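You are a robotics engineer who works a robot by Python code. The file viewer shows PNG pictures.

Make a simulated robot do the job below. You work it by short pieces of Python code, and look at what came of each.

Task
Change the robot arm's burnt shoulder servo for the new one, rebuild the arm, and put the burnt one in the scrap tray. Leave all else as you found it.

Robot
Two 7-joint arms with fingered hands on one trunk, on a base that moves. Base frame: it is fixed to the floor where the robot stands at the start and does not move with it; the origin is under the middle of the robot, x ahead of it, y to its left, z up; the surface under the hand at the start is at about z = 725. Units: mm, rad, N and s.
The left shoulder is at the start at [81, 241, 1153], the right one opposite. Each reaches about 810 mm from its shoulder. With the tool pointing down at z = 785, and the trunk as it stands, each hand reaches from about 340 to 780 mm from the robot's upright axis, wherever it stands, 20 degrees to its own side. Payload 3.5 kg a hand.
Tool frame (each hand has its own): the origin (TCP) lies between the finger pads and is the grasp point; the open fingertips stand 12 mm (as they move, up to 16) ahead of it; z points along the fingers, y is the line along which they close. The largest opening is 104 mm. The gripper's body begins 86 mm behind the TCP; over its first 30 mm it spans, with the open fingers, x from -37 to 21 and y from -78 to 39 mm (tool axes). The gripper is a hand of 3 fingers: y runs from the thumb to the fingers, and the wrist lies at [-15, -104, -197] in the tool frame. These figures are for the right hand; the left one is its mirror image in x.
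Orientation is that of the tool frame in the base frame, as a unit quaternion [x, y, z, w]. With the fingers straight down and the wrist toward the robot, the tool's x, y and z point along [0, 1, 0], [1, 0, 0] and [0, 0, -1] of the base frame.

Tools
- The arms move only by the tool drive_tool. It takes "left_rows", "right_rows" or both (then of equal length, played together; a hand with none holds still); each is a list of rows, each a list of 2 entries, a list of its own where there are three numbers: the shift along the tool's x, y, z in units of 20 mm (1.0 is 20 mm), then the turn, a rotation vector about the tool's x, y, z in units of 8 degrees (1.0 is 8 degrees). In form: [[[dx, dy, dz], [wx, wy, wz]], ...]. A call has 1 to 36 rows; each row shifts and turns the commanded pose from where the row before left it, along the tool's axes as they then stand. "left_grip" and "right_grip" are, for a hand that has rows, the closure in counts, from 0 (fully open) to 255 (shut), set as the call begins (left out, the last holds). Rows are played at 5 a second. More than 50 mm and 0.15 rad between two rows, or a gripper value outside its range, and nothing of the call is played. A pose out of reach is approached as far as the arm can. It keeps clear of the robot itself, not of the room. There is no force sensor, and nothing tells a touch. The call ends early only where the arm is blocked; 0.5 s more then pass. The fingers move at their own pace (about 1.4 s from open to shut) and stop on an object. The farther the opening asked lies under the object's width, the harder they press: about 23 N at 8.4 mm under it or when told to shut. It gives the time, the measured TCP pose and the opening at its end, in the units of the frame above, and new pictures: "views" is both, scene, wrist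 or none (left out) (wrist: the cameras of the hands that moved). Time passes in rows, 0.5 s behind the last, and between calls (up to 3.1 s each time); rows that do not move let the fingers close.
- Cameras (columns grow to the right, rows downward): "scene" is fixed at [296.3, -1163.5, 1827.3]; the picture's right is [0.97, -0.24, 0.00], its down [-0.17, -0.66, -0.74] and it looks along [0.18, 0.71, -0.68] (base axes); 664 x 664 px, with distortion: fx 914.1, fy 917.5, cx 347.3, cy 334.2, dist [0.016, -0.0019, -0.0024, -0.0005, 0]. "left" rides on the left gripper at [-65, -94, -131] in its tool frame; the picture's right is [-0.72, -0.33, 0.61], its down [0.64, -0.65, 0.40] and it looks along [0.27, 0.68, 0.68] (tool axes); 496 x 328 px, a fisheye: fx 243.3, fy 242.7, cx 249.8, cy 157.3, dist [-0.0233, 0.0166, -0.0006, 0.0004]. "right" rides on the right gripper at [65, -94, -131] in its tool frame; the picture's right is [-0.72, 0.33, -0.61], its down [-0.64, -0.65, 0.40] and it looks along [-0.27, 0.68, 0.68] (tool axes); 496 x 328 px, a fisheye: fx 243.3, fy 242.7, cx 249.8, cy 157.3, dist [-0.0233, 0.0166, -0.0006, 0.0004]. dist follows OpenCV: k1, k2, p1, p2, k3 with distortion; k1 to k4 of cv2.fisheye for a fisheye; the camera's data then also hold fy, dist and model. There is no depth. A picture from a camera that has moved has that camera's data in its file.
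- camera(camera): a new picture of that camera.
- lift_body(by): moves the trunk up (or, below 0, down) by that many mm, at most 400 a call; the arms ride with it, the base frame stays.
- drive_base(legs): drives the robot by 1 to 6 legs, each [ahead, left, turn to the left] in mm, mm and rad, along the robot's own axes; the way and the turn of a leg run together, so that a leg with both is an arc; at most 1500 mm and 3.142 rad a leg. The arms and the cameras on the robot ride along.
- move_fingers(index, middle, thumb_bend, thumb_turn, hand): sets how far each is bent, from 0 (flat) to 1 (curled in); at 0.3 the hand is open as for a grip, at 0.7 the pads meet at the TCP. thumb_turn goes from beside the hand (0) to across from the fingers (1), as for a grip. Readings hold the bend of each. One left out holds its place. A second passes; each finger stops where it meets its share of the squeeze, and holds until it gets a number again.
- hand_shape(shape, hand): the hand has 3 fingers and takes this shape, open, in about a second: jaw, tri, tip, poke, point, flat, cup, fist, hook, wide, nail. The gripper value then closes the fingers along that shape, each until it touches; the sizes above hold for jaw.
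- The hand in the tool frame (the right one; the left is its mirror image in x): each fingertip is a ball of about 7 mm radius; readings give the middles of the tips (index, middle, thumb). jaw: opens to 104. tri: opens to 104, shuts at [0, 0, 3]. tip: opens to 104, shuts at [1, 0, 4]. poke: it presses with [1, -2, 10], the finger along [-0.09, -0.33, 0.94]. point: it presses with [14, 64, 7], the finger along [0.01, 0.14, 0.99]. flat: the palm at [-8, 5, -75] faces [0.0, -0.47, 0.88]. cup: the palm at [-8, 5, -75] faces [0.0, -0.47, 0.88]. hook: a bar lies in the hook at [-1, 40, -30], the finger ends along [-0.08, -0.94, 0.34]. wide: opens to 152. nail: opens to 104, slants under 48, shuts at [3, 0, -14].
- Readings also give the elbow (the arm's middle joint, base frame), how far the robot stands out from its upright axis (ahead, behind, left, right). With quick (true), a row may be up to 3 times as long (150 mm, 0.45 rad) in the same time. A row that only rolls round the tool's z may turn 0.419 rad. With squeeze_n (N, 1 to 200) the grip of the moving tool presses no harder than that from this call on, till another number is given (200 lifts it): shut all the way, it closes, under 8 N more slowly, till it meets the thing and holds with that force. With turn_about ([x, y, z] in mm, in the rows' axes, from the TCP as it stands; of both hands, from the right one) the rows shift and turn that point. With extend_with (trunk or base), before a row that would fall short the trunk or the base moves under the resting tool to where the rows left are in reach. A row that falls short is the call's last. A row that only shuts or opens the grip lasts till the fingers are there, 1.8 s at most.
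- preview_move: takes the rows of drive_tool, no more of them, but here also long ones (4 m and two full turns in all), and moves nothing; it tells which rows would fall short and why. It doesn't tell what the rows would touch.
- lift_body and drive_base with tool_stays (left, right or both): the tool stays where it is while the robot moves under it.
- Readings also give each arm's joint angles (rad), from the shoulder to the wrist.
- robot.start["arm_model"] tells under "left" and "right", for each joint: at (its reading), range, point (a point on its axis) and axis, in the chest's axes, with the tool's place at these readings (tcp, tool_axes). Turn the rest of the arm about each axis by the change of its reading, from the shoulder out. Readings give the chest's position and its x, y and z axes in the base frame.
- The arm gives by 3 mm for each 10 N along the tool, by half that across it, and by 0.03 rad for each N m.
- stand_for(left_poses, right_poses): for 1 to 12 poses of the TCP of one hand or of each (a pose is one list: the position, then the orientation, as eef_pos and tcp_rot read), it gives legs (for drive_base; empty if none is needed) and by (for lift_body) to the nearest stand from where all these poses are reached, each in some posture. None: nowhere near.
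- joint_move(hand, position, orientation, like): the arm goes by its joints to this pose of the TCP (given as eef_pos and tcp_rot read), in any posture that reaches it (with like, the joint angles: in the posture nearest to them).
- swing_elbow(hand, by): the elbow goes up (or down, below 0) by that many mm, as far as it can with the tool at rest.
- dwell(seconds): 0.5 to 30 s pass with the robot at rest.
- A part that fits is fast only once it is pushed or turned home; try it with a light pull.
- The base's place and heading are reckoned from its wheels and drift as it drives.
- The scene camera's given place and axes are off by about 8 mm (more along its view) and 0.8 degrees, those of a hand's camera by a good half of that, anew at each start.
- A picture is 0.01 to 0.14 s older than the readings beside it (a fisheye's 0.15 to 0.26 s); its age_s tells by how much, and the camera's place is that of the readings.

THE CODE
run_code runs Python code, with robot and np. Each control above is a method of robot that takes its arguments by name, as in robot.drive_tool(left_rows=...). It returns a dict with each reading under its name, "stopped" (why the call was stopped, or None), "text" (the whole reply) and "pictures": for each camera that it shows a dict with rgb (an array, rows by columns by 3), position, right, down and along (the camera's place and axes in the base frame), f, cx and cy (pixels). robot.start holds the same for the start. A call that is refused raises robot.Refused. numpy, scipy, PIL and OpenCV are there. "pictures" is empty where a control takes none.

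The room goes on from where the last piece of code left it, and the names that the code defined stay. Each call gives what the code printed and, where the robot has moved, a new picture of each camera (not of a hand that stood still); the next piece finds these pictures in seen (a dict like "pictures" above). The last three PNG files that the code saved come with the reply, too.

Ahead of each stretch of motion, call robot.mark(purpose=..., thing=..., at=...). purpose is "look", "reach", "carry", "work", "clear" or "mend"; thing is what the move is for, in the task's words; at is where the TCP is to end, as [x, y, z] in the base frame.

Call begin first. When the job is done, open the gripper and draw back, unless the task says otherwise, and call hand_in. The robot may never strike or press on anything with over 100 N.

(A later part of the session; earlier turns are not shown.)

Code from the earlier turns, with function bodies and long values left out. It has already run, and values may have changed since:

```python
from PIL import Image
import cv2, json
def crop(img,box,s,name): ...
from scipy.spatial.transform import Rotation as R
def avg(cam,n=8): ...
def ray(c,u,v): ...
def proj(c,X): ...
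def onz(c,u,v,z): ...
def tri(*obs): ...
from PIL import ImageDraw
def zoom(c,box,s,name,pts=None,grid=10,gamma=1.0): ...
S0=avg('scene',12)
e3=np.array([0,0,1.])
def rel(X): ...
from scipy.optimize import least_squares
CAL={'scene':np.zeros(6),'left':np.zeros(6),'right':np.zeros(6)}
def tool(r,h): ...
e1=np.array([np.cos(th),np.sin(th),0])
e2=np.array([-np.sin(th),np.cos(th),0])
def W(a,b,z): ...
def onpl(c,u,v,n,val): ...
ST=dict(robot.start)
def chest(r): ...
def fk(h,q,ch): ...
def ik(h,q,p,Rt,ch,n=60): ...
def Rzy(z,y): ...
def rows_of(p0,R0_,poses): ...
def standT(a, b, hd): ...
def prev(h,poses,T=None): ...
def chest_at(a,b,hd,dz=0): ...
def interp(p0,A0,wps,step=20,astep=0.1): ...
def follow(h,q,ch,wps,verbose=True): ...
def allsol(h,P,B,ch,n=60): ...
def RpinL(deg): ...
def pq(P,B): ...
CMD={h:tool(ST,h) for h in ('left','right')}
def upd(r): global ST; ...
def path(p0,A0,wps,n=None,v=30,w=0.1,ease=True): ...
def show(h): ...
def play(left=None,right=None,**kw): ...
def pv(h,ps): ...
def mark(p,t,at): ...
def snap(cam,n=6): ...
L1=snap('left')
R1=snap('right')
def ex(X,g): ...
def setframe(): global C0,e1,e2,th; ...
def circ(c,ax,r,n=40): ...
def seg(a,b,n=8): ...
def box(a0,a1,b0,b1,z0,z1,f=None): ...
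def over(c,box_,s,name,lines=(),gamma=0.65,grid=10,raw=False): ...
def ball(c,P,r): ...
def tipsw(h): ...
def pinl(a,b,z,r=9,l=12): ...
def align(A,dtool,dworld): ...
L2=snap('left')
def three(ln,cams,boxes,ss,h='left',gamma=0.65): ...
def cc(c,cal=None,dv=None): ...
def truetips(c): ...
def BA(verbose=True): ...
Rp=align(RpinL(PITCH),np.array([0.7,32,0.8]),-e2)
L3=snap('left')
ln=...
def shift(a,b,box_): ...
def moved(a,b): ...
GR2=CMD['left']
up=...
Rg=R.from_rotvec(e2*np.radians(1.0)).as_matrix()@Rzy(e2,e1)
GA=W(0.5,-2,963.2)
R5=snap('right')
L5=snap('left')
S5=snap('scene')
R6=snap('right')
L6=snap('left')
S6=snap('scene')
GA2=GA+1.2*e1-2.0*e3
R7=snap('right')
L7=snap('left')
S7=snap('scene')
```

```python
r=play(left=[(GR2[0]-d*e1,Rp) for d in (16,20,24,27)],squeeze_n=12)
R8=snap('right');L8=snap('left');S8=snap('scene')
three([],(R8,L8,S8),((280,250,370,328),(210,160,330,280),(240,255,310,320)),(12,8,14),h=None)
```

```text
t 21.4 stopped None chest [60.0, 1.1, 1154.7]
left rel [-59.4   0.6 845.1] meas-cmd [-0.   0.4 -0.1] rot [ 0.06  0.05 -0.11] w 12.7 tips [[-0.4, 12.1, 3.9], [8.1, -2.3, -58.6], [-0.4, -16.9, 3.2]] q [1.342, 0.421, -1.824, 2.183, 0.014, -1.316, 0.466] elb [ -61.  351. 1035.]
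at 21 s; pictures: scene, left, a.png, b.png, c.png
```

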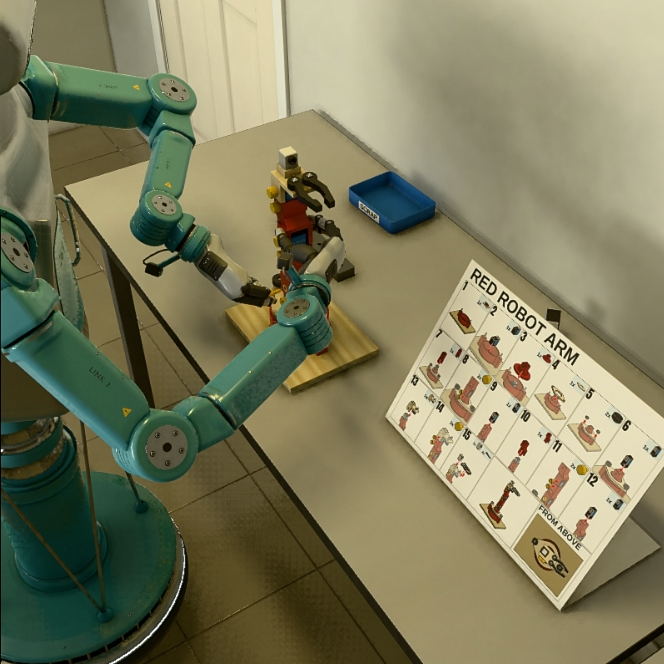

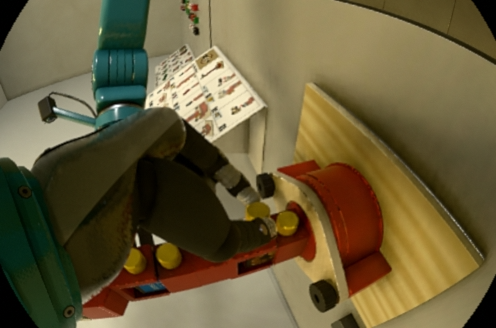

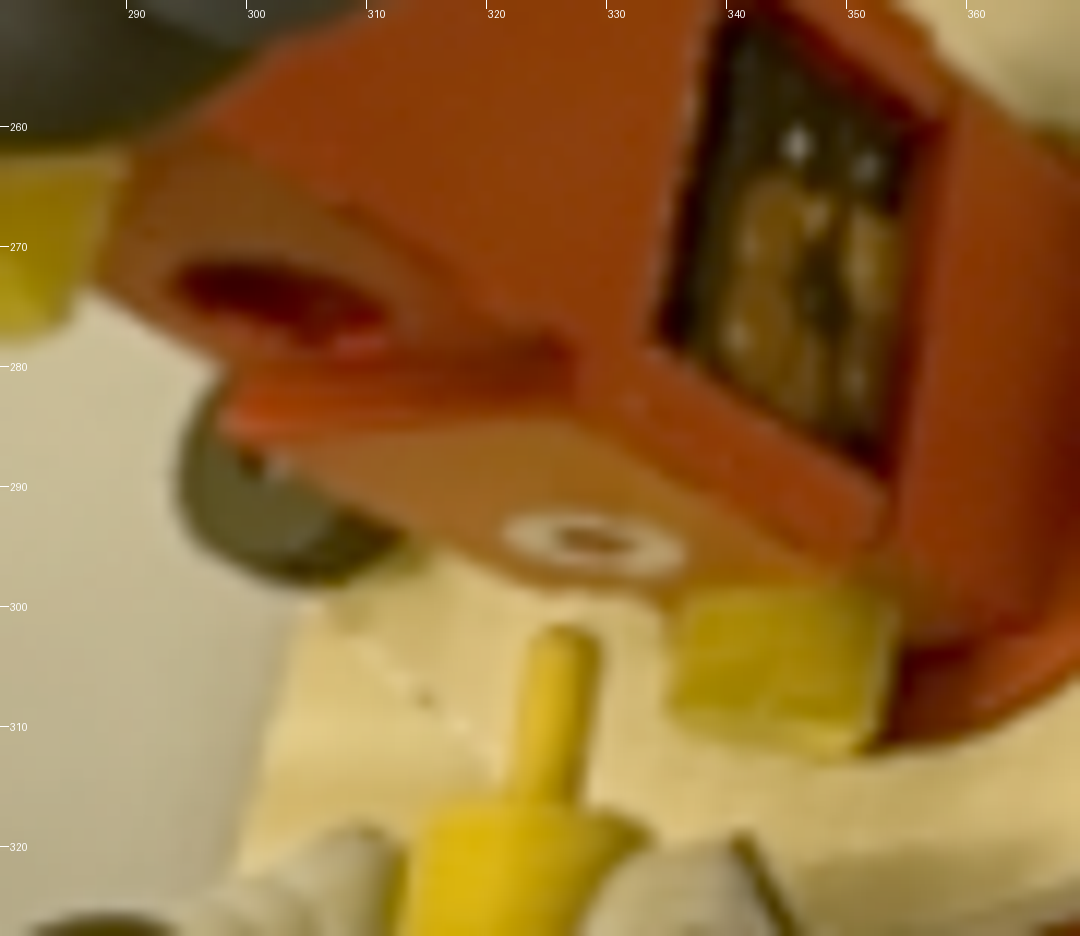

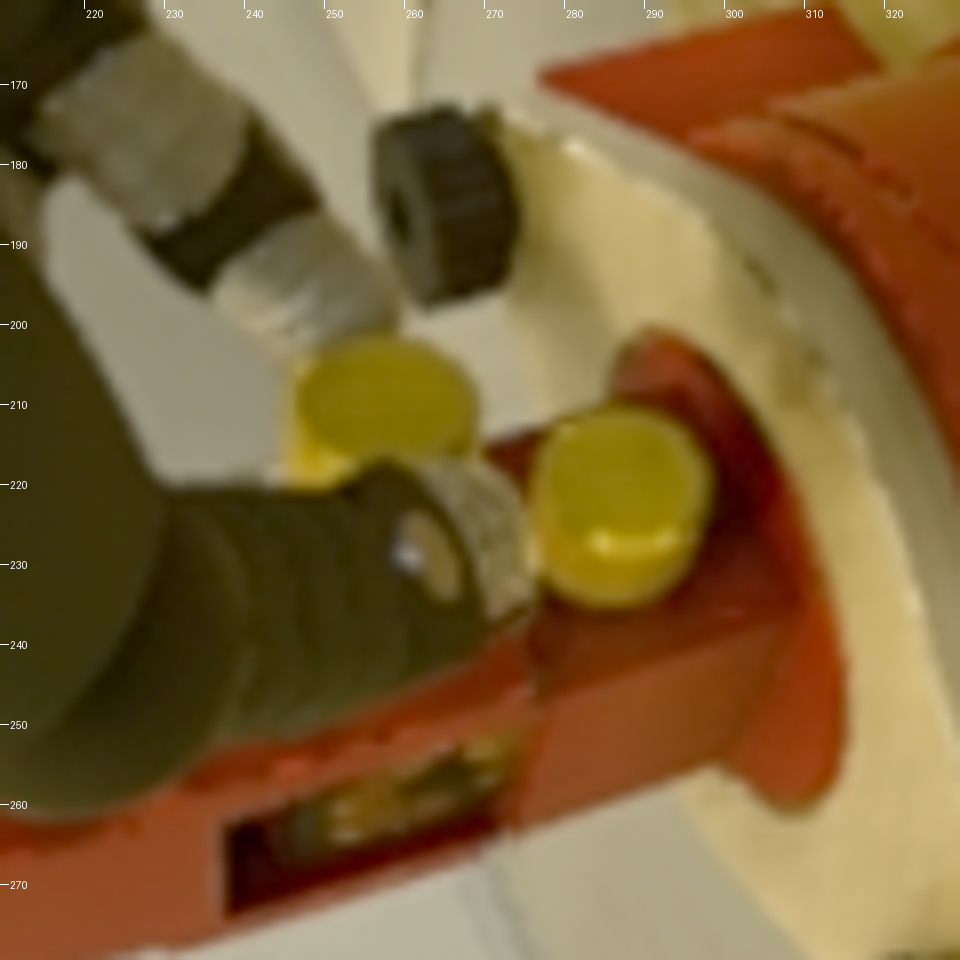

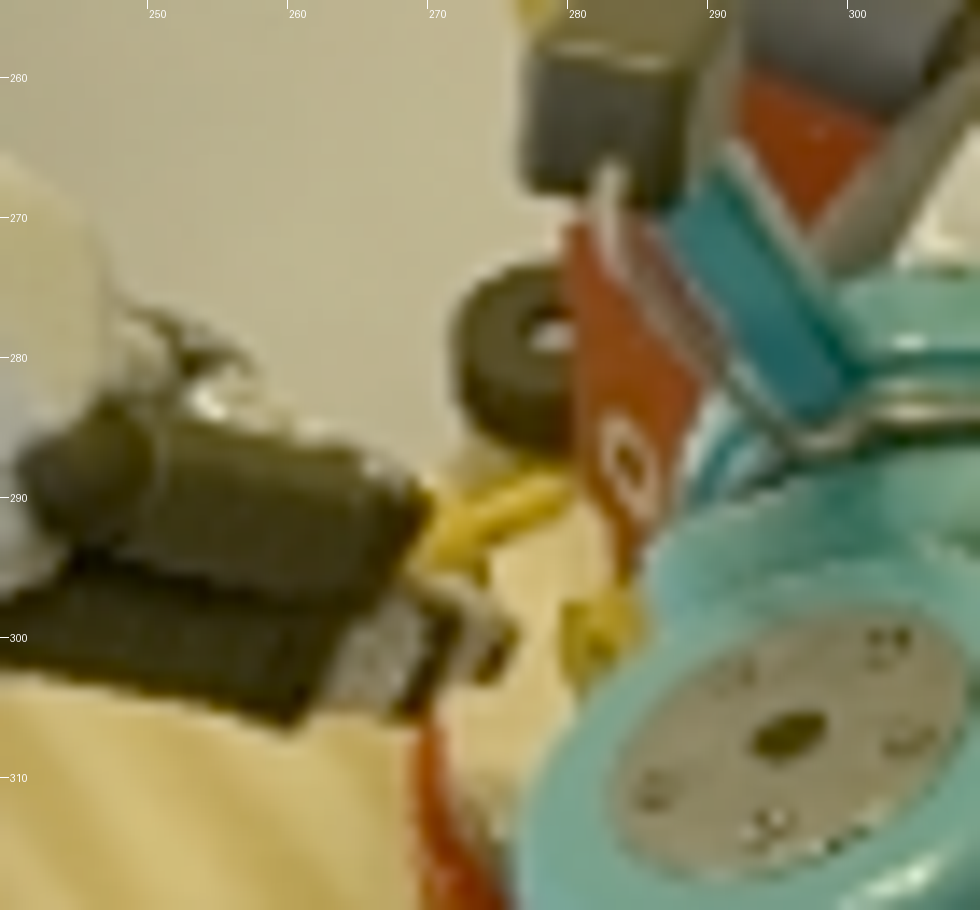

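```python
from scipy.ndimage import map_coordinates, gaussian_filter
def Box(c,h,A=None,use=True): return dict(k='b',c=np.array(c,float),h=np.array(h,float),A=np.c_[e1,e2,e3] if A is None else A,use=use)
def BoxW(a0,a1,b0,b1,z0,z1,use=True): return Box(W((a0+a1)/2,(b0+b1)/2,(z0+z1)/2),[(a1-a0)/2,(b1-b0)/2,(z1-z0)/2],use=use)
def Cyl(p0,p1,r,use=True,rims=(0,1),sides=True):
    p0=np.array(p0,float);p1=np.array(p1,float);a=p1-p0;L=np.linalg.norm(a);return dict(k='c',c=(p0+p1)/2,a=a/L,r=r,l=L/2,use=use,rims=rims,sides=sides)
def Disc(p,n,r): return dict(k='d',c=np.array(p,float),a=np.array(n,float),r=r,use=True)
def Sph(p,r,use=False): return dict(k='s',c=np.array(p,float),r=r,use=use)
def Line(a,b): return dict(k='l',a=np.array(a,float),b=np.array(b,float),use=True)
def xf(prims,Q,t,piv):
    out=[]
    for p in prims:
        q=dict(p)
        if p['k']=='l': q['a']=piv+t+Q@(p['a']-piv);q['b']=piv+t+Q@(p['b']-piv)
        else:
            q['c']=piv+t+Q@(p['c']-piv)
            if 'A' in p:q['A']=Q@p['A']
            if 'a' in p:q['a']=Q@p['a']
        out.append(q)
    return out
def perp(a):
    u=np.cross(a,[0.31,0.53,0.79]);u/=np.linalg.norm(u);return u,np.cross(a,u)
def samples(p,o,N=None):
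    # returns points, tangents, visible flags (fixed count for a given N)
    P=[];T=[];V=[]
    if p['k']=='b':
        A,h,c=p['A'],p['h'],p['c'];ol=A.T@(o-c)
        for i in range(3):
            j,k=(i+1)%3,(i+2)%3;n=N[i];t=(np.arange(n)+.5)/n*2-1
            for sj in (-1,1):
                for sk in (-1,1):
                    L=np.zeros((n,3));L[:,i]=t*h[i];L[:,j]=sj*h[j];L[:,k]=sk*h[k]
                    P.append(c+L@A.T);T.append(np.tile(A[:,i],(n,1)));V.append(np.full(n,(sj*ol[j]>h[j]) or (sk*ol[k]>h[k])))
    elif p['k'] in 'cd':
        a,c,r=p['a'],p['c'],p['r'];u,v=perp(a);n=N[0];t=np.arange(n)/n*2*np.pi;rad=np.outer(np.cos(t),u)+np.outer(np.sin(t),v);tan=np.cross(a,rad)
        if p['k']=='d': P.append(c+r*rad);T.append(tan);V.append(np.full(n,(o-c)@a>0))
        else:
            for i,sg in enumerate((-1,1)):
                q=c+sg*p['l']*a+r*rad;P.append(q);T.append(tan);V.append((((o-q)@a*sg>0)|(np.sum((o-q)*rad,1)>0))&(i in p['rims']))
            w=(o-c)-a*((o-c)@a);D=np.linalg.norm(w);w/=D;x=np.cross(a,w);cs=min(r/D,1);n=N[1];t=(np.arange(n)+.5)/n*2-1
            for sg in (-1,1):
                P.append(c+r*(cs*w+sg*np.sqrt(1-cs*cs)*x)+np.outer(t*p['l'],a));T.append(np.tile(a,(n,1)));V.append(np.full(n,p['sides']))
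    elif p['k']=='s':
        a=(o-p['c']);a/=np.linalg.norm(a);u,v=perp(a);n=N[0];t=np.arange(n)/n*2*np.pi;rad=np.outer(np.cos(t),u)+np.outer(np.sin(t),v)
        P.append(p['c']+p['r']*rad);T.append(np.cross(a,rad));V.append(np.ones(n,bool))
    else:
        n=N[0];t=(np.arange(n)+.5)/n;d=p['b']-p['a'];P.append(p['a']+np.outer(t,d));T.append(np.tile(d/np.linalg.norm(d),(n,1)));V.append(np.ones(n,bool))
    return np.vstack(P),np.vstack(T),np.concatenate(V)
def counts(p,st=2.0):
    f=lambda L:int(np.clip(L/st,2,30))
    if p['k']=='b': return [f(2*x) for x in p['h']]
    if p['k']=='l': return [f(np.linalg.norm(p['b']-p['a']))]
    return [int(np.clip(2*np.pi*p['r']/st,12,60)),f(2*p.get('l',1))]
def hidden(P,o,prims):
    H=np.zeros(len(P),bool);d=o-P;D=np.linalg.norm(d,axis=1);d=d/D[:,None];eps=0.25
    for p in prims:
        if p['k']=='b':
            x=(P-p['c'])@p['A'];dd=d@p['A'];dd=np.where(np.abs(dd)<1e-9,1e-9,dd);h=p['h']-eps
            t1=(-h-x)/dd;t2=(h-x)/dd;lo=np.minimum(t1,t2).max(1);hi=np.maximum(t1,t2).min(1)
        elif p['k'] in 'cs':
            x=P-p['c'];r=p['r']-eps
            if p['k']=='c':
                xa=x@p['a'];da=d@p['a'];da=np.where(np.abs(da)<1e-9,1e-9,da);xp=x-np.outer(xa,p['a']);dp=d-np.outer(da,p['a'])
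            else: xp,dp=x,d
            A=np.sum(dp*dp,1)+1e-12;B=np.sum(xp*dp,1);Cq=np.sum(xp*xp,1)-r*r;ds=B*B-A*Cq;sq=np.sqrt(np.maximum(ds,0))
            lo=(-B-sq)/A;hi=np.where(ds>0,(-B+sq)/A,-1e9)
            if p['k']=='c':
                t1=(-(p['l']-eps)-xa)/da;t2=((p['l']-eps)-xa)/da;lo=np.maximum(lo,np.minimum(t1,t2));hi=np.minimum(hi,np.maximum(t1,t2))
        else: continue
        H|=(hi>np.maximum(lo,0))&(lo<D)
    return H
def feat(c):
    if 'feat' not in c:
        c['feat']=[gaussian_filter((c['rgb'][...,i]/255.)**0.8*255,0.5) for i in range(3)]
    return c['feat']
def efit(build,x0,sig,ws=(3,2,1.2,1.0),gmin=3.0,extra=None,st=2.0):
    # build(x) -> list of (view, corrected camera, prims)
    x=np.array(x0,float);x0=x.copy();sig=np.array(sig,float)
    Ns=[[counts(p,st) for p in pr] for _,_,pr in build(x)]
    def geo(x):
        out=[]
        for (c,k,pr),NN in zip(build(x),Ns):
            S=[samples(p,k['position'],n) for p,n in zip(pr,NN) if p['use']]
            out.append((c,k,pr,np.vstack([a[0] for a in S]),np.vstack([a[1] for a in S]),np.concatenate([a[2] for a in S])))
        return out
    for w in ws:
        M=[]
        for c,k,pr,P,T,V in geo(x):
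            uv=proj(k,P);tn=proj(k,P+0.1*T)-uv;tn/=np.linalg.norm(tn,axis=1)[:,None]+1e-12;nr=np.c_[-tn[:,1],tn[:,0]]
            Hh,Ww=c['rgb'].shape[:2];ok=V&~hidden(P,k['position'],pr)&(uv[:,0]>2)&(uv[:,0]<Ww-3)&(uv[:,1]>2)&(uv[:,1]<Hh-3)
            if 'mask' in c: ok&=~c['mask'][np.clip(uv[:,1].round().astype(int),0,Hh-1),np.clip(uv[:,0].round().astype(int),0,Ww-1)]
            idx=np.where(ok)[0];ts=np.arange(-w-0.5,w+0.51,0.1)
            Q=uv[idx,None,:]+nr[idx,None,:]*ts[None,:,None]
            g=0
            for f in feat(c):
                pf=sum(map_coordinates(f,[Q[...,1]+a*tn[idx,None,1],Q[...,0]+a*tn[idx,None,0]],order=1,mode='nearest') for a in (-0.7,0,0.7))/3
                g=g+(pf[:,10:]-pf[:,:-10])**2
            g=gaussian_filter(np.sqrt(g),(0,2),mode='nearest');t2=ts[5:-5]
            pk=np.zeros_like(g,bool);pk[:,1:-1]=(g[:,1:-1]>=g[:,:-2])&(g[:,1:-1]>g[:,2:])
            sc=np.where(pk,g*np.exp(-t2**2/(2*w*w)),0);j=sc.argmax(1);gg=g[np.arange(len(j)),j];good=(sc.max(1)>0)&(gg>gmin)
            idx=idx[good];M.append((idx,uv[idx]+nr[idx]*t2[j[good]][:,None],nr[idx],np.sqrt(np.minimum(gg[good],25)/25)))
        def res(x):
            r=[]
            for (c,k,pr,P,T,V),(idx,tg,nr,wt) in zip(geo(x),M):
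                e=np.sum((proj(k,P[idx])-tg)*nr,1);s_=max(0.35,w/4)
                r.append(wt*np.sign(e)*s_*np.sqrt(np.log1p((e/s_)**2))/0.6)
            r.append((x-x0)/sig)
            if extra: r.append(extra(x))
            return np.concatenate(r)
        sol=least_squares(res,x,x_scale=sig,max_nfev=8);x=sol.x
    sd=np.sqrt(np.diag(np.linalg.inv(sol.jac.T@sol.jac)))
    for (c,k,pr,P,T,V),(idx,tg,nr,wt) in zip(geo(x),M):
        c['dbg']=(proj(k,P[V&~hidden(P,k['position'],pr)]),tg);e=np.sum((proj(k,P[idx])-tg)*nr,1)
        print(c['name'],'n',len(idx),'mad %.2f'%np.median(np.abs(e)) if len(idx) else '',end='; ')
    print();return x,sd
def dbg(c,box_,s,name,gamma=0.65):
    zoom(c,box_,s,name,gamma=gamma);im=Image.open(name);d=ImageDraw.Draw(im)
    for pts,col in zip(c['dbg'][::-1],((255,0,255),(0,255,255))):
        for x,y in (pts+.5-box_[:2])*s: d.ellipse([x-1,y-1,x+1,y+1],fill=col)
    im.save(name)
def setmask(c,*polys):
    m=np.zeros(c['rgb'].shape[:2],np.uint8)
    for p in polys: cv2.fillPoly(m,[np.int32(p)],1)
    c['mask']=m>0
LM=[(0,150),(45,140),(130,108),(170,102),(190,115),(225,145),(252,175),(263,195),(258,206),(242,206),(228,200),(232,217),(270,213),(282,232),(284,255),(262,268),(225,275),(190,268),(140,232),(115,285),(82,305),(80,328),(0,328)]
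LMo=[(0,150),(45,140),(130,108),(170,102),(190,115),(225,145),(252,172),(258,190),(250,200),(228,200),(232,224),(270,222),(285,238),(286,258),(262,272),(225,277),(190,268),(140,232),(115,285),(82,305),(80,328),(0,328)]
RM=[(496,130),(470,135),(400,105),(340,88),(315,95),(255,135),(250,160),(280,175),(262,215),(235,235),(205,245),(194,280),(205,297),(240,287),(300,258),(366,215),(380,260),(425,295),(425,328),(496,328)]
setmask(L1,LMo);setmask(L2,LMo);setmask(R1,RM,[(130,328),(150,305),(240,300),(245,328)])
for c in (L3,L6,L7,L8): setmask(c,LM)
D0=dict(zb=739.3,zt=727.4,ne=66.3,nr=12,nz=811.4,nz0=799.5,lw=10.4,le=76.5,lz=793,sa=19.2,sb=16.4,sz0=798.5,sz=828.8,fa=22.7,fb=16.2,fz=871,p1a=-31.2,p1z=814,p2a=-35,p2z=843.8,pr=9,br=29,dr=52)
def base(D,p1=True,p2=True,fork=True):
    P=[BoxW(-90,90,-120,120,D['zt'],D['zb'],use=False)]
    cs=[W(a,b,D['zb']) for a,b in ((-90,-120),(-90,120),(90,120),(90,-120))];P+=[Line(cs[i],cs[(i+1)%4]) for i in range(4)]
    for sg in (-1,1):
        P+=[Cyl(W(0,sg*D['ne'],D['nz0']),W(0,sg*D['ne'],D['nz']),D['nr'],rims=(1,)),Disc(W(0,sg*D['ne'],D['nz']),e3,3.4)]
        b=sorted([sg*45,sg*D['le']]);P+=[BoxW(-D['lw'],D['lw'],b[0],b[1],D['zb'],D['lz'],use=False)]
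        for a in (-1,1): P+=[Line(W(a*D['lw'],sg*D['le'],D['zb']),W(a*D['lw'],sg*D['le'],785)),Line(W(a*D['lw'],sg*D['le'],D['zb']),W(a*D['lw'],sg*55,D['zb']))]
        P+=[Cyl(W(0,sg*66,792),W(0,sg*66,799),14,use=False),Cyl(W(0,sg*42,792),W(0,sg*42,799),29,use=False)]
    P+=[Cyl(W(0,0,D['zb']),W(0,0,791),D['dr'],use=False),Cyl(W(0,0,790),W(0,0,798.3),47,use=False),Disc(W(0,0,799.3),e3,D['br'])]
    P+=[BoxW(-D['sa'],D['sa'],-D['sb'],D['sb'],D['sz0'],D['sz'])]
    if fork: P+=[BoxW(-D['fa'],D['fa'],-D['fb'],D['fb'],D['sz']+0.3,D['fz']),BoxW(-D['sa'],D['sa'],-D['fb'],D['fb'],D['fz'],929)]
    if p1: P+=[Cyl(W(D['p1a'],0,D['p1z']),W(D['p1a']+12,0,D['p1z']),D['pr'])]
    if p2: P+=[Cyl(W(D['p2a'],0,D['p2z']),W(D['p2a']+12,0,D['p2z']),D['pr'])]
    return P
keys=[k for k in D0 if k not in ('zt','nz0','lz','dr','zb')];vs=[L1,L2,R1]
def build(x):
    D={**D0,**dict(zip(keys,x))};pr=base(D);n=len(keys)
    out=[(c,cc(c,dv=x[n+6*i:n+6*i+6]),pr) for i,c in enumerate(vs)]
    return out+[(S0,cc(S0,cal={'scene':CAL['scene']+np.r_[x[-3:],0,0,0]}),pr)]
x,sd=efit(build,np.r_[[D0[k] for k in keys],np.concatenate([c['dv'] for c in vs]),0,0,0],np.r_[np.ones(len(keys)),[.7,.7,.7,.004,.004,.004]*3,.5,.5,2],ws=(1.5,1.2,1))
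D1={**D0,**dict(zip(keys,x))};print({k:round(float(v),2) for k,v in D1.items()});print(x[len(keys):].round(4),sd.round(3))
dbg(L2,(200,50,496,328),4.5,'a.png');dbg(S0,(220,240,390,395),7,'b.png');dbg(R1,(220,225,390,328),7,'c.png')
```

```text
left n 500 mad 0.19; left n 415 mad 0.19; right n 304 mad 0.25; scene n 584 mad 0.26; 
{'zb': 739.3, 'zt': 727.4, 'ne': 66.04, 'nr': 13.55, 'nz': 811.26, 'nz0': 799.5, 'lw': 11.03, 'le': 76.52, 'lz': 793.0, 'sa': 19.84, 'sb': 16.0, 'sz0': 798.5, 'sz': 828.11, 'fa': 23.57, 'fb': 15.88, 'fz': 870.94, 'p1a': -31.71, 'p1z': 814.16, 'p2a': -35.94, 'p2z': 843.41, 'pr': 8.74, 'br': 29.09, 'dr': 52.0}
[ 0.676  0.572 -0.512 -0.     0.007  0.009 -0.313 -1.882 -0.152  0.003 -0.001  0.004  0.631  0.281  0.069 -0.004  0.004 -0.     0.196 -0.483  1.12 ] [0.09  0.065 0.104 0.142 0.143 0.117 0.088 1.    0.169 0.159 0.093 0.447 0.181 0.159 0.19  0.152 0.06  0.233 0.258 0.146 0.174 0.001 0.002 0.001
 0.182 0.085 0.113 0.001 0.002 0.001 0.382 0.466 0.326 0.002 0.002 0.002 0.11  0.112 1.325]
at 21 s; pictures: a.png, b.png, c.png
```

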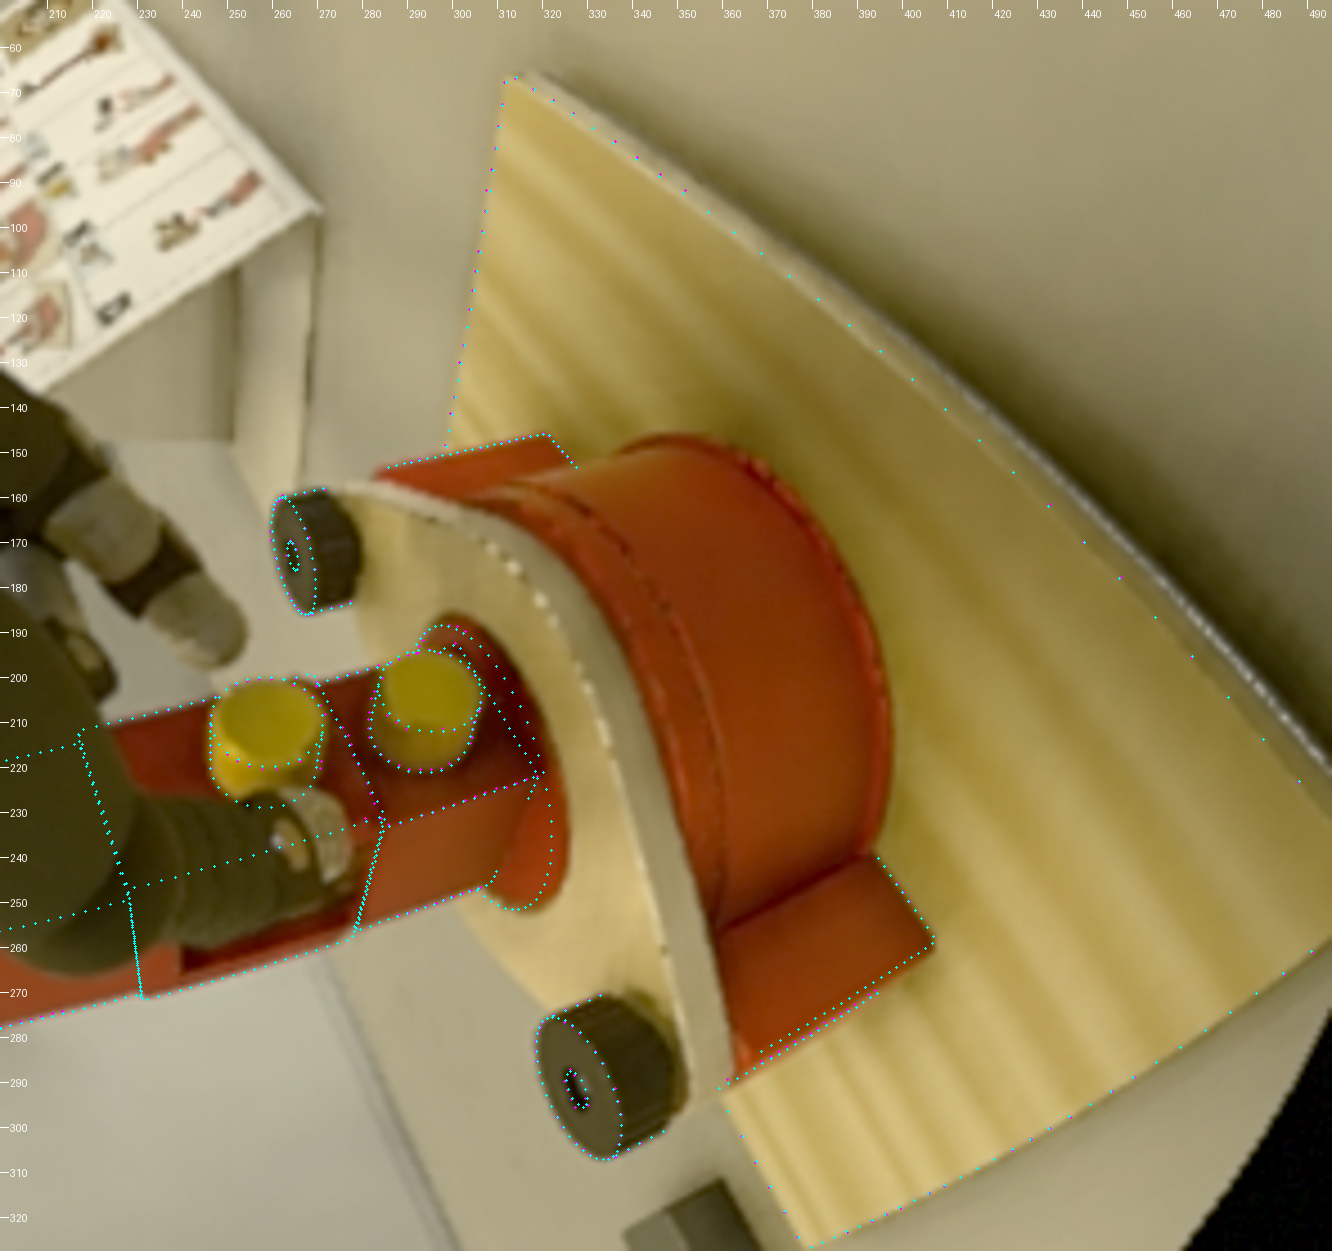

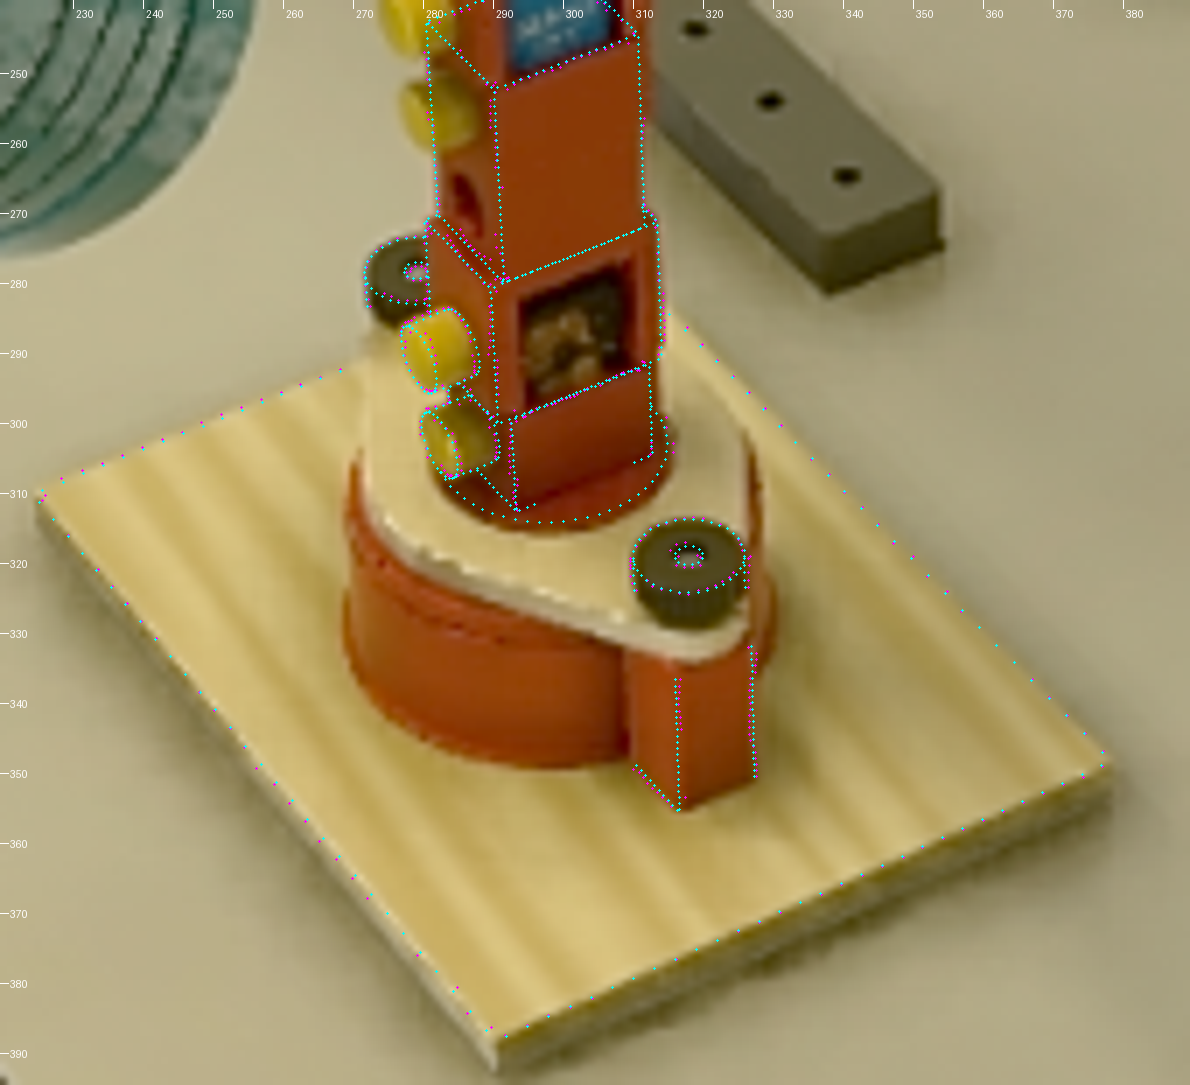

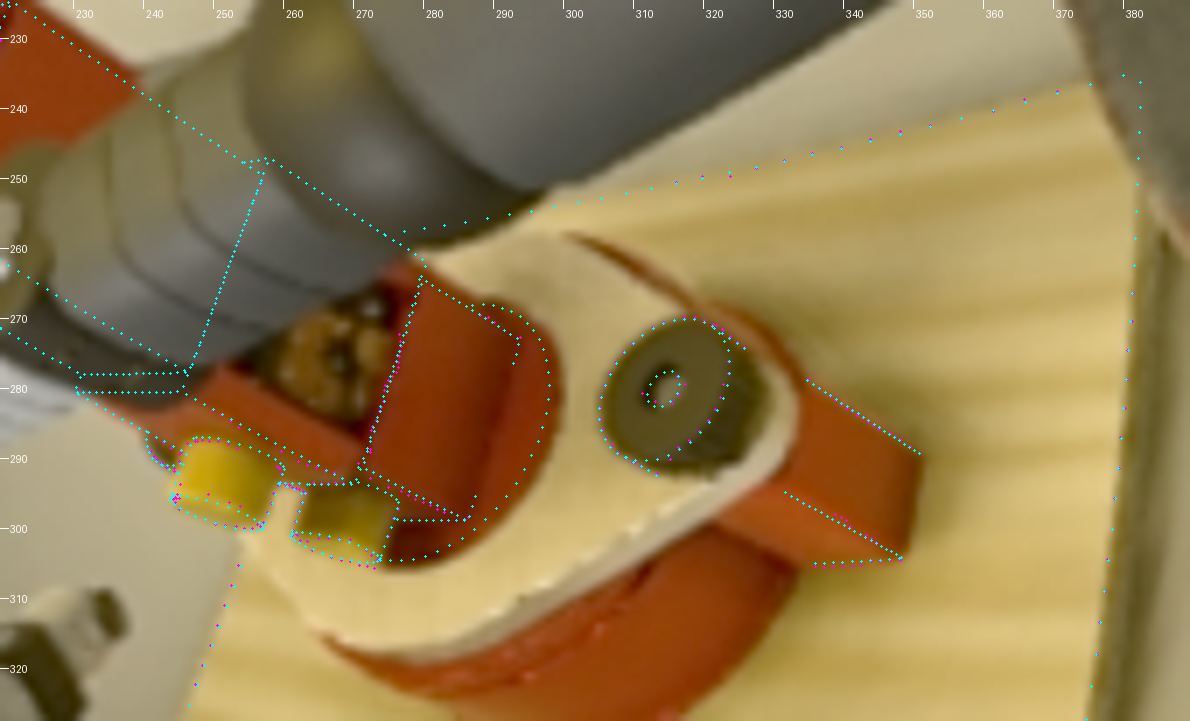

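```python
_base=base
def base(D,**k):
    P=_base(D,**k)
    for i,p in enumerate(P):
        if p['k']=='d' and p['r']>20: P[i]=Disc(W(0,0,D['bz']),e3,D['br'])
        if p['k']=='c' and p['r']==47: P[i]=Cyl(W(0,0,790),W(0,0,796),47,use=False)
        if p['k']=='c' and p['r']==29: P[i]=Cyl(p['c']-3*e3,p['c']+1*e3,29,use=False)
    return P
D0={**D1,'bz':797.5,'br':30.3,'sz0':797.5}
keys=[k for k in D0 if k not in ('zt','nz0','lz','dr','zb')]
x,sd=efit(build,np.r_[[D0[k] for k in keys],np.concatenate([c['dv'] for c in vs]),0,0,0],np.r_[np.ones(len(keys)),[.7,.7,.7,.004,.004,.004]*3,.5,.5,2],ws=(2,1.5,1.2,1))
D1={**D0,**dict(zip(keys,x))};print({k:round(float(v),2) for k,v in D1.items()});print(x[len(keys):].round(4))
CAL['scene']=CAL['scene']+np.r_[x[-3:],0,0,0]
def pinprims(face,ax,L=18,rs=2.7):
    return [Cyl(face,face+12*ax,D1['pr']),Cyl(face+12*ax,face+(12+L-1)*ax,rs,rims=()),Sph(face+(12+L-rs)*ax,rs,use=False)]
def pnp(c,prims,ws=(4,3,2,1.2,1),x0=None,sig=(2,2,2,.008,.008,.008)):
    x,sd=efit(lambda x:[(c,cc(c,dv=x),prims)],np.zeros(6) if x0 is None else x0,sig,ws=ws);c['dv']=x
    p,A=cc(c)['true'];print('dv',x.round(4),'sd',sd.round(3),'true',rel(p));return p,A
for c in (L3,L6,L7,L8): pnp(c,base(D1,p2=False))
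setmask(R8,RM,[(240,328),(285,300),(312,314),(345,314),(352,328)]);setmask(R7,RM,[(240,328),(285,300),(345,303),(352,328)])
fk_=base(D1,p2=False)+[Disc(W(-D1['fa'],0,D1['p2z']),-e1,7),Disc(W(-D1['fa'],0,D1['p2z']),-e1,2.8)]
pnp(R8,fk_)
dbg(L8,(200,50,496,328),4.5,'a.png');dbg(R8,(270,190,440,328),7,'b.png')
print(rel(GR2[0]))
```

```text
left n 555 mad 0.19; left n 467 mad 0.18; right n 366 mad 0.21; scene n 647 mad 0.27; 
{'zb': 739.3, 'zt': 727.4, 'ne': 66.04, 'nr': 13.58, 'nz': 811.22, 'nz0': 799.5, 'lw': 11.0, 'le': 76.57, 'lz': 793.0, 'sa': 19.83, 'sb': 16.01, 'sz0': 797.53, 'sz': 828.07, 'fa': 23.63, 'fb': 15.86, 'fz': 870.86, 'p1a': -31.75, 'p1z': 814.14, 'p2a': -36.14, 'p2z': 843.4, 'pr': 8.72, 'br': 30.89, 'dr': 52.0, 'bz': 796.66}
[ 0.586  0.576 -0.573  0.     0.006  0.009 -0.302 -1.885 -0.193  0.003 -0.001  0.004  0.551  0.236  0.105 -0.004  0.004  0.     0.185 -0.5    1.184]
left n 445 mad 0.24; 
dv [-0.571 -1.809 -0.531  0.007 -0.001  0.011] sd [0.179 0.073 0.096 0.001 0.002 0.002] true [-33.4  -2.5 845.6]
left n 412 mad 0.25; 
dv [ 0.247 -0.506 -0.072  0.006 -0.005  0.007] sd [0.172 0.097 0.095 0.001 0.002 0.001] true [-33.7  -0.3 846.2]
left n 445 mad 0.21; 
dv [ 0.835 -1.628 -0.541  0.004 -0.002  0.004] sd [0.172 0.099 0.1   0.001 0.002 0.001] true [-44.9  -2.  845.2]
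left n 439 mad 0.20; 
dv [ 3.028 -1.845 -1.523  0.003 -0.003  0.002] sd [0.177 0.116 0.13  0.001 0.002 0.001] true [-57.2  -2.1 843.6]
right n 309 mad 0.27; 
dv [-0.37   3.651 -1.929  0.006  0.005  0.016] sd [0.278 0.418 0.517 0.003 0.002 0.003] true [  2.6  -0.1 960.6]
[-32.4   0.1 845.2]
at 21 s; pictures: a.png, b.png
```

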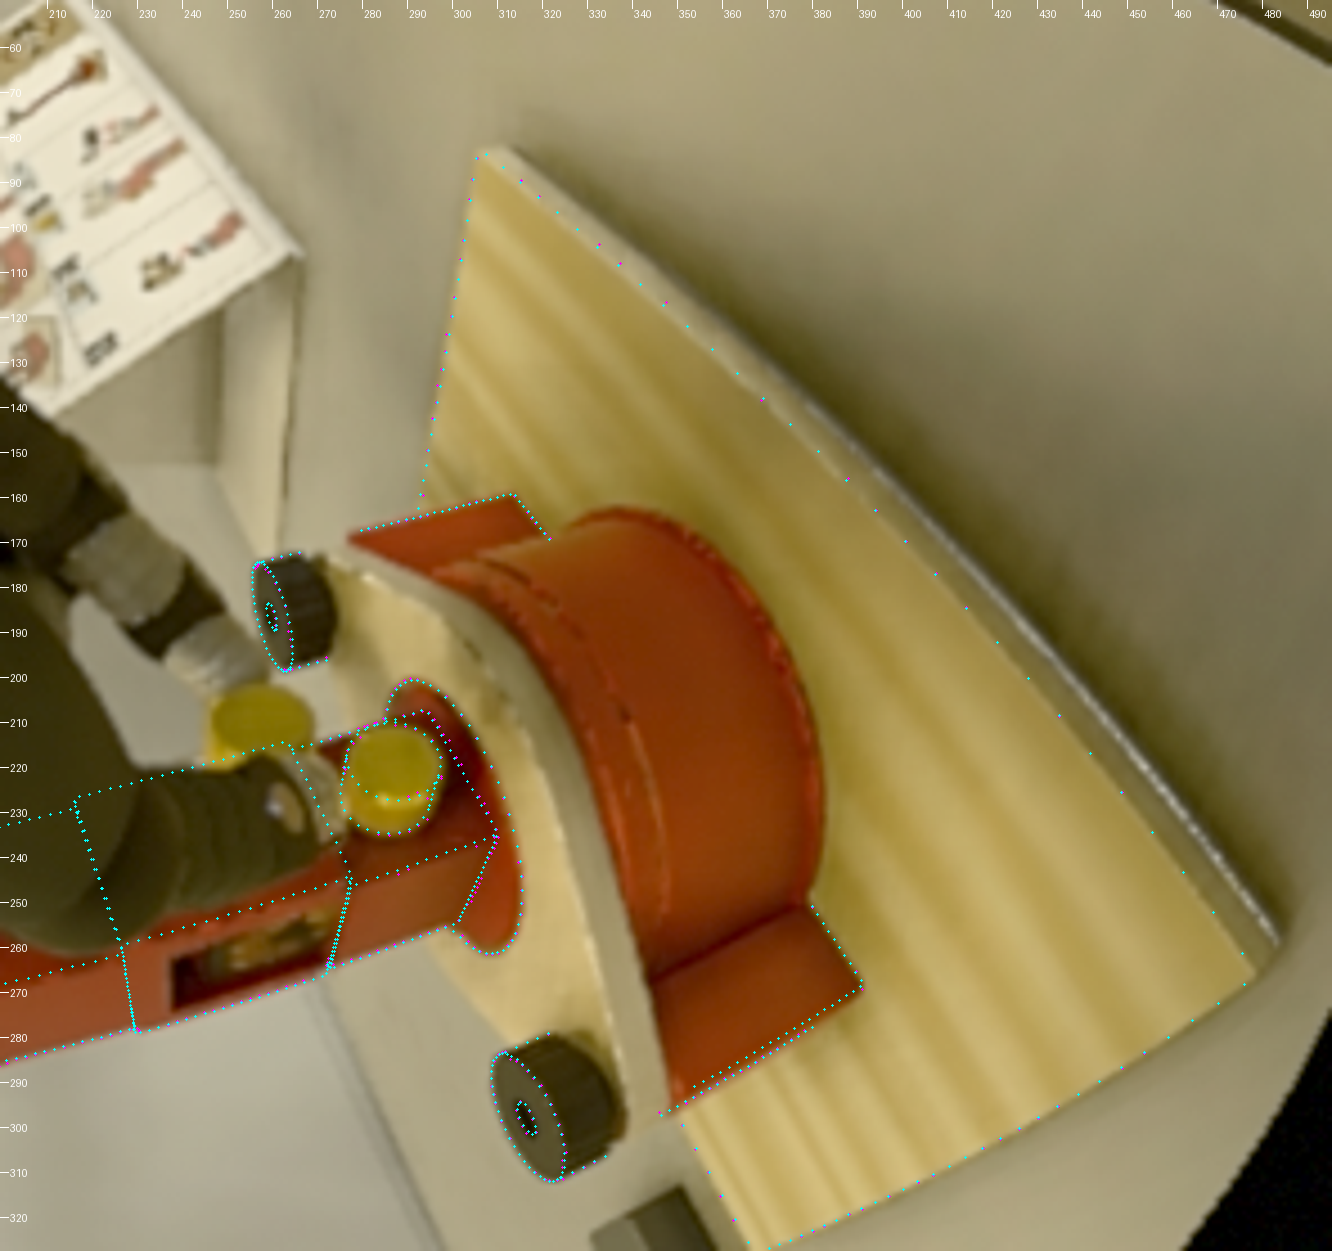

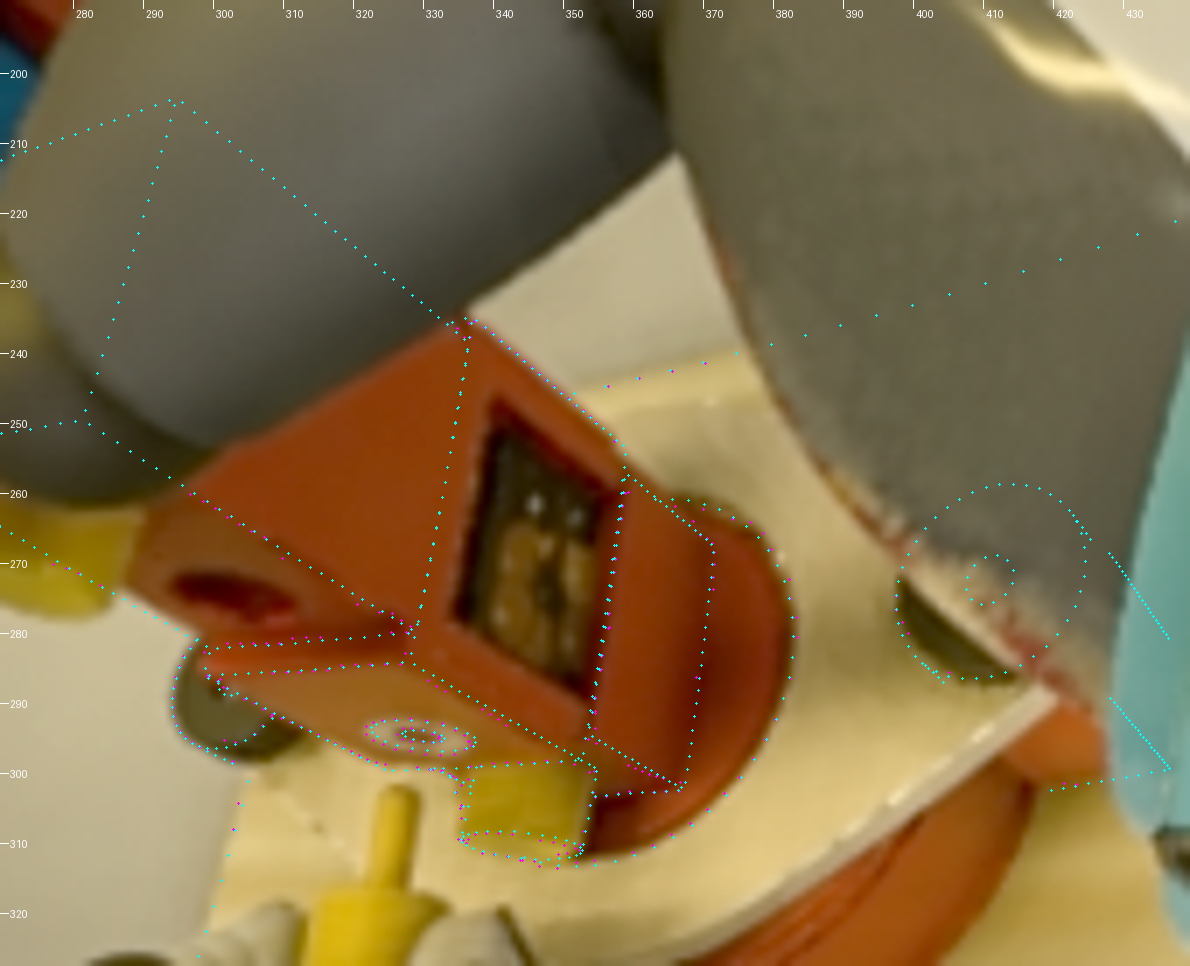

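```python
L8b=snap('left');print(shift(L8,L8b,(270,150,400,320)),shift(L7,L8b,(170,20,260,130)))
def fitpin(views,face0,ax0,occ=(),L=18,freeL=False,ws=(3,2,1.2,1),sig=(2,2,2,.06,.06)):
    u,v=perp(ax0)
    def pose(x):
        ax=ax0+x[3]*u+x[4]*v;ax=ax/np.linalg.norm(ax);return face0+x[:3]-4*(ax-ax0),ax
    def b(x):
        f,ax=pose(x);pr=pinprims(f,ax,L+x[5],2.7+x[6])+[Disc(f+(12+L+x[5]-0.3)*ax,-ax,1.5)][:0]
        pr[2]=Sph(f+(12+L+x[5]-2.0)*ax,2.0,use=False)
        return [(c,k,pr+list(occ)) for c,k in views]
    x,sd=efit(b,np.zeros(7),list(sig)+[1e-3,0.3],ws=ws,st=0.8);f,ax=pose(x)
    print('face',rel(f),'ax',np.round([ax@e1,ax@e2,ax@e3],3),'tip',rel(f+(12+L)*ax),'sd',sd.round(2),x[6]);return f,ax
def polyonly(c,poly):
    d=dict(c);m=np.ones(c['rgb'].shape[:2],np.uint8);cv2.fillPoly(m,[np.int32(poly)],0);d['mask']=m>0;return d
PINL=[(240,203),(256,202),(260,198),(274,203),(273,216),(258,214),(252,218),(241,218)]
La=polyonly(L8,PINL);Ra=polyonly(R8,[(318,303),(333,303),(333,313),(337,316),(330,322),(312,327),(312,314),(318,313)]);Sa=polyonly(S8,[(270,289),(277,286),(280,293),(273,297),(270,295)])
f8,ax8=fitpin([(La,cc(L8)),(Ra,cc(R8))],W(-61,0,843),e1)
dbg(La,(235,190,285,230),20,'a.png');dbg(Ra,(305,285,345,328),20,'b.png')
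over(S8,(255,275,295,310),24,'c.png',[seg(f8,f8+30*ax8),circ(f8+12*ax8,ax8,8.7),circ(f8+29*ax8,ax8,2.7),circ(W(-D1['fa'],0,D1['p2z']),e1,7)])
print('tip from R8',rel(onpl(R8,326.4,301.6,e2,0)),rel(onpl(R8,324.2,317,e2,0)))
p,A=cc(L8)['true'];print('in tool',A.T@(f8-p),A.T@ax8)
for c in (L3,L6):
    p,A=cc(c)['true'];print('in tool at grasp',A.T@(W(D1['p2a'],0,D1['p2z'])-p),A.T@e1)
```

```text
(array([0., 0.], dtype=float32), 1.0) (array([0.03, 4.35], dtype=float32), 0.914)
left n 32 mad 0.16; right n 66 mad 0.18; 
face [-59.   -0.1 841.6] ax [ 0.994  0.112 -0.005] tip [-29.1   3.3 841.4] sd [0.18 0.14 0.12 0.02 0.01 0.   0.1 ] 0.2194322473271931
tip from R8 [-31.4  -0.  846.5] [-45.8  -0.  844.4]
in tool [-2.737 -2.013 -0.051] [ 0.656 -0.145  0.741]
in tool at grasp [-3.479 -2.423 -0.602] [ 0.668 -0.026  0.744]
in tool at grasp [-3.726 -0.219  0.075] [ 0.665 -0.026  0.747]
at 21 s; pictures: a.png, b.png, c.png
```

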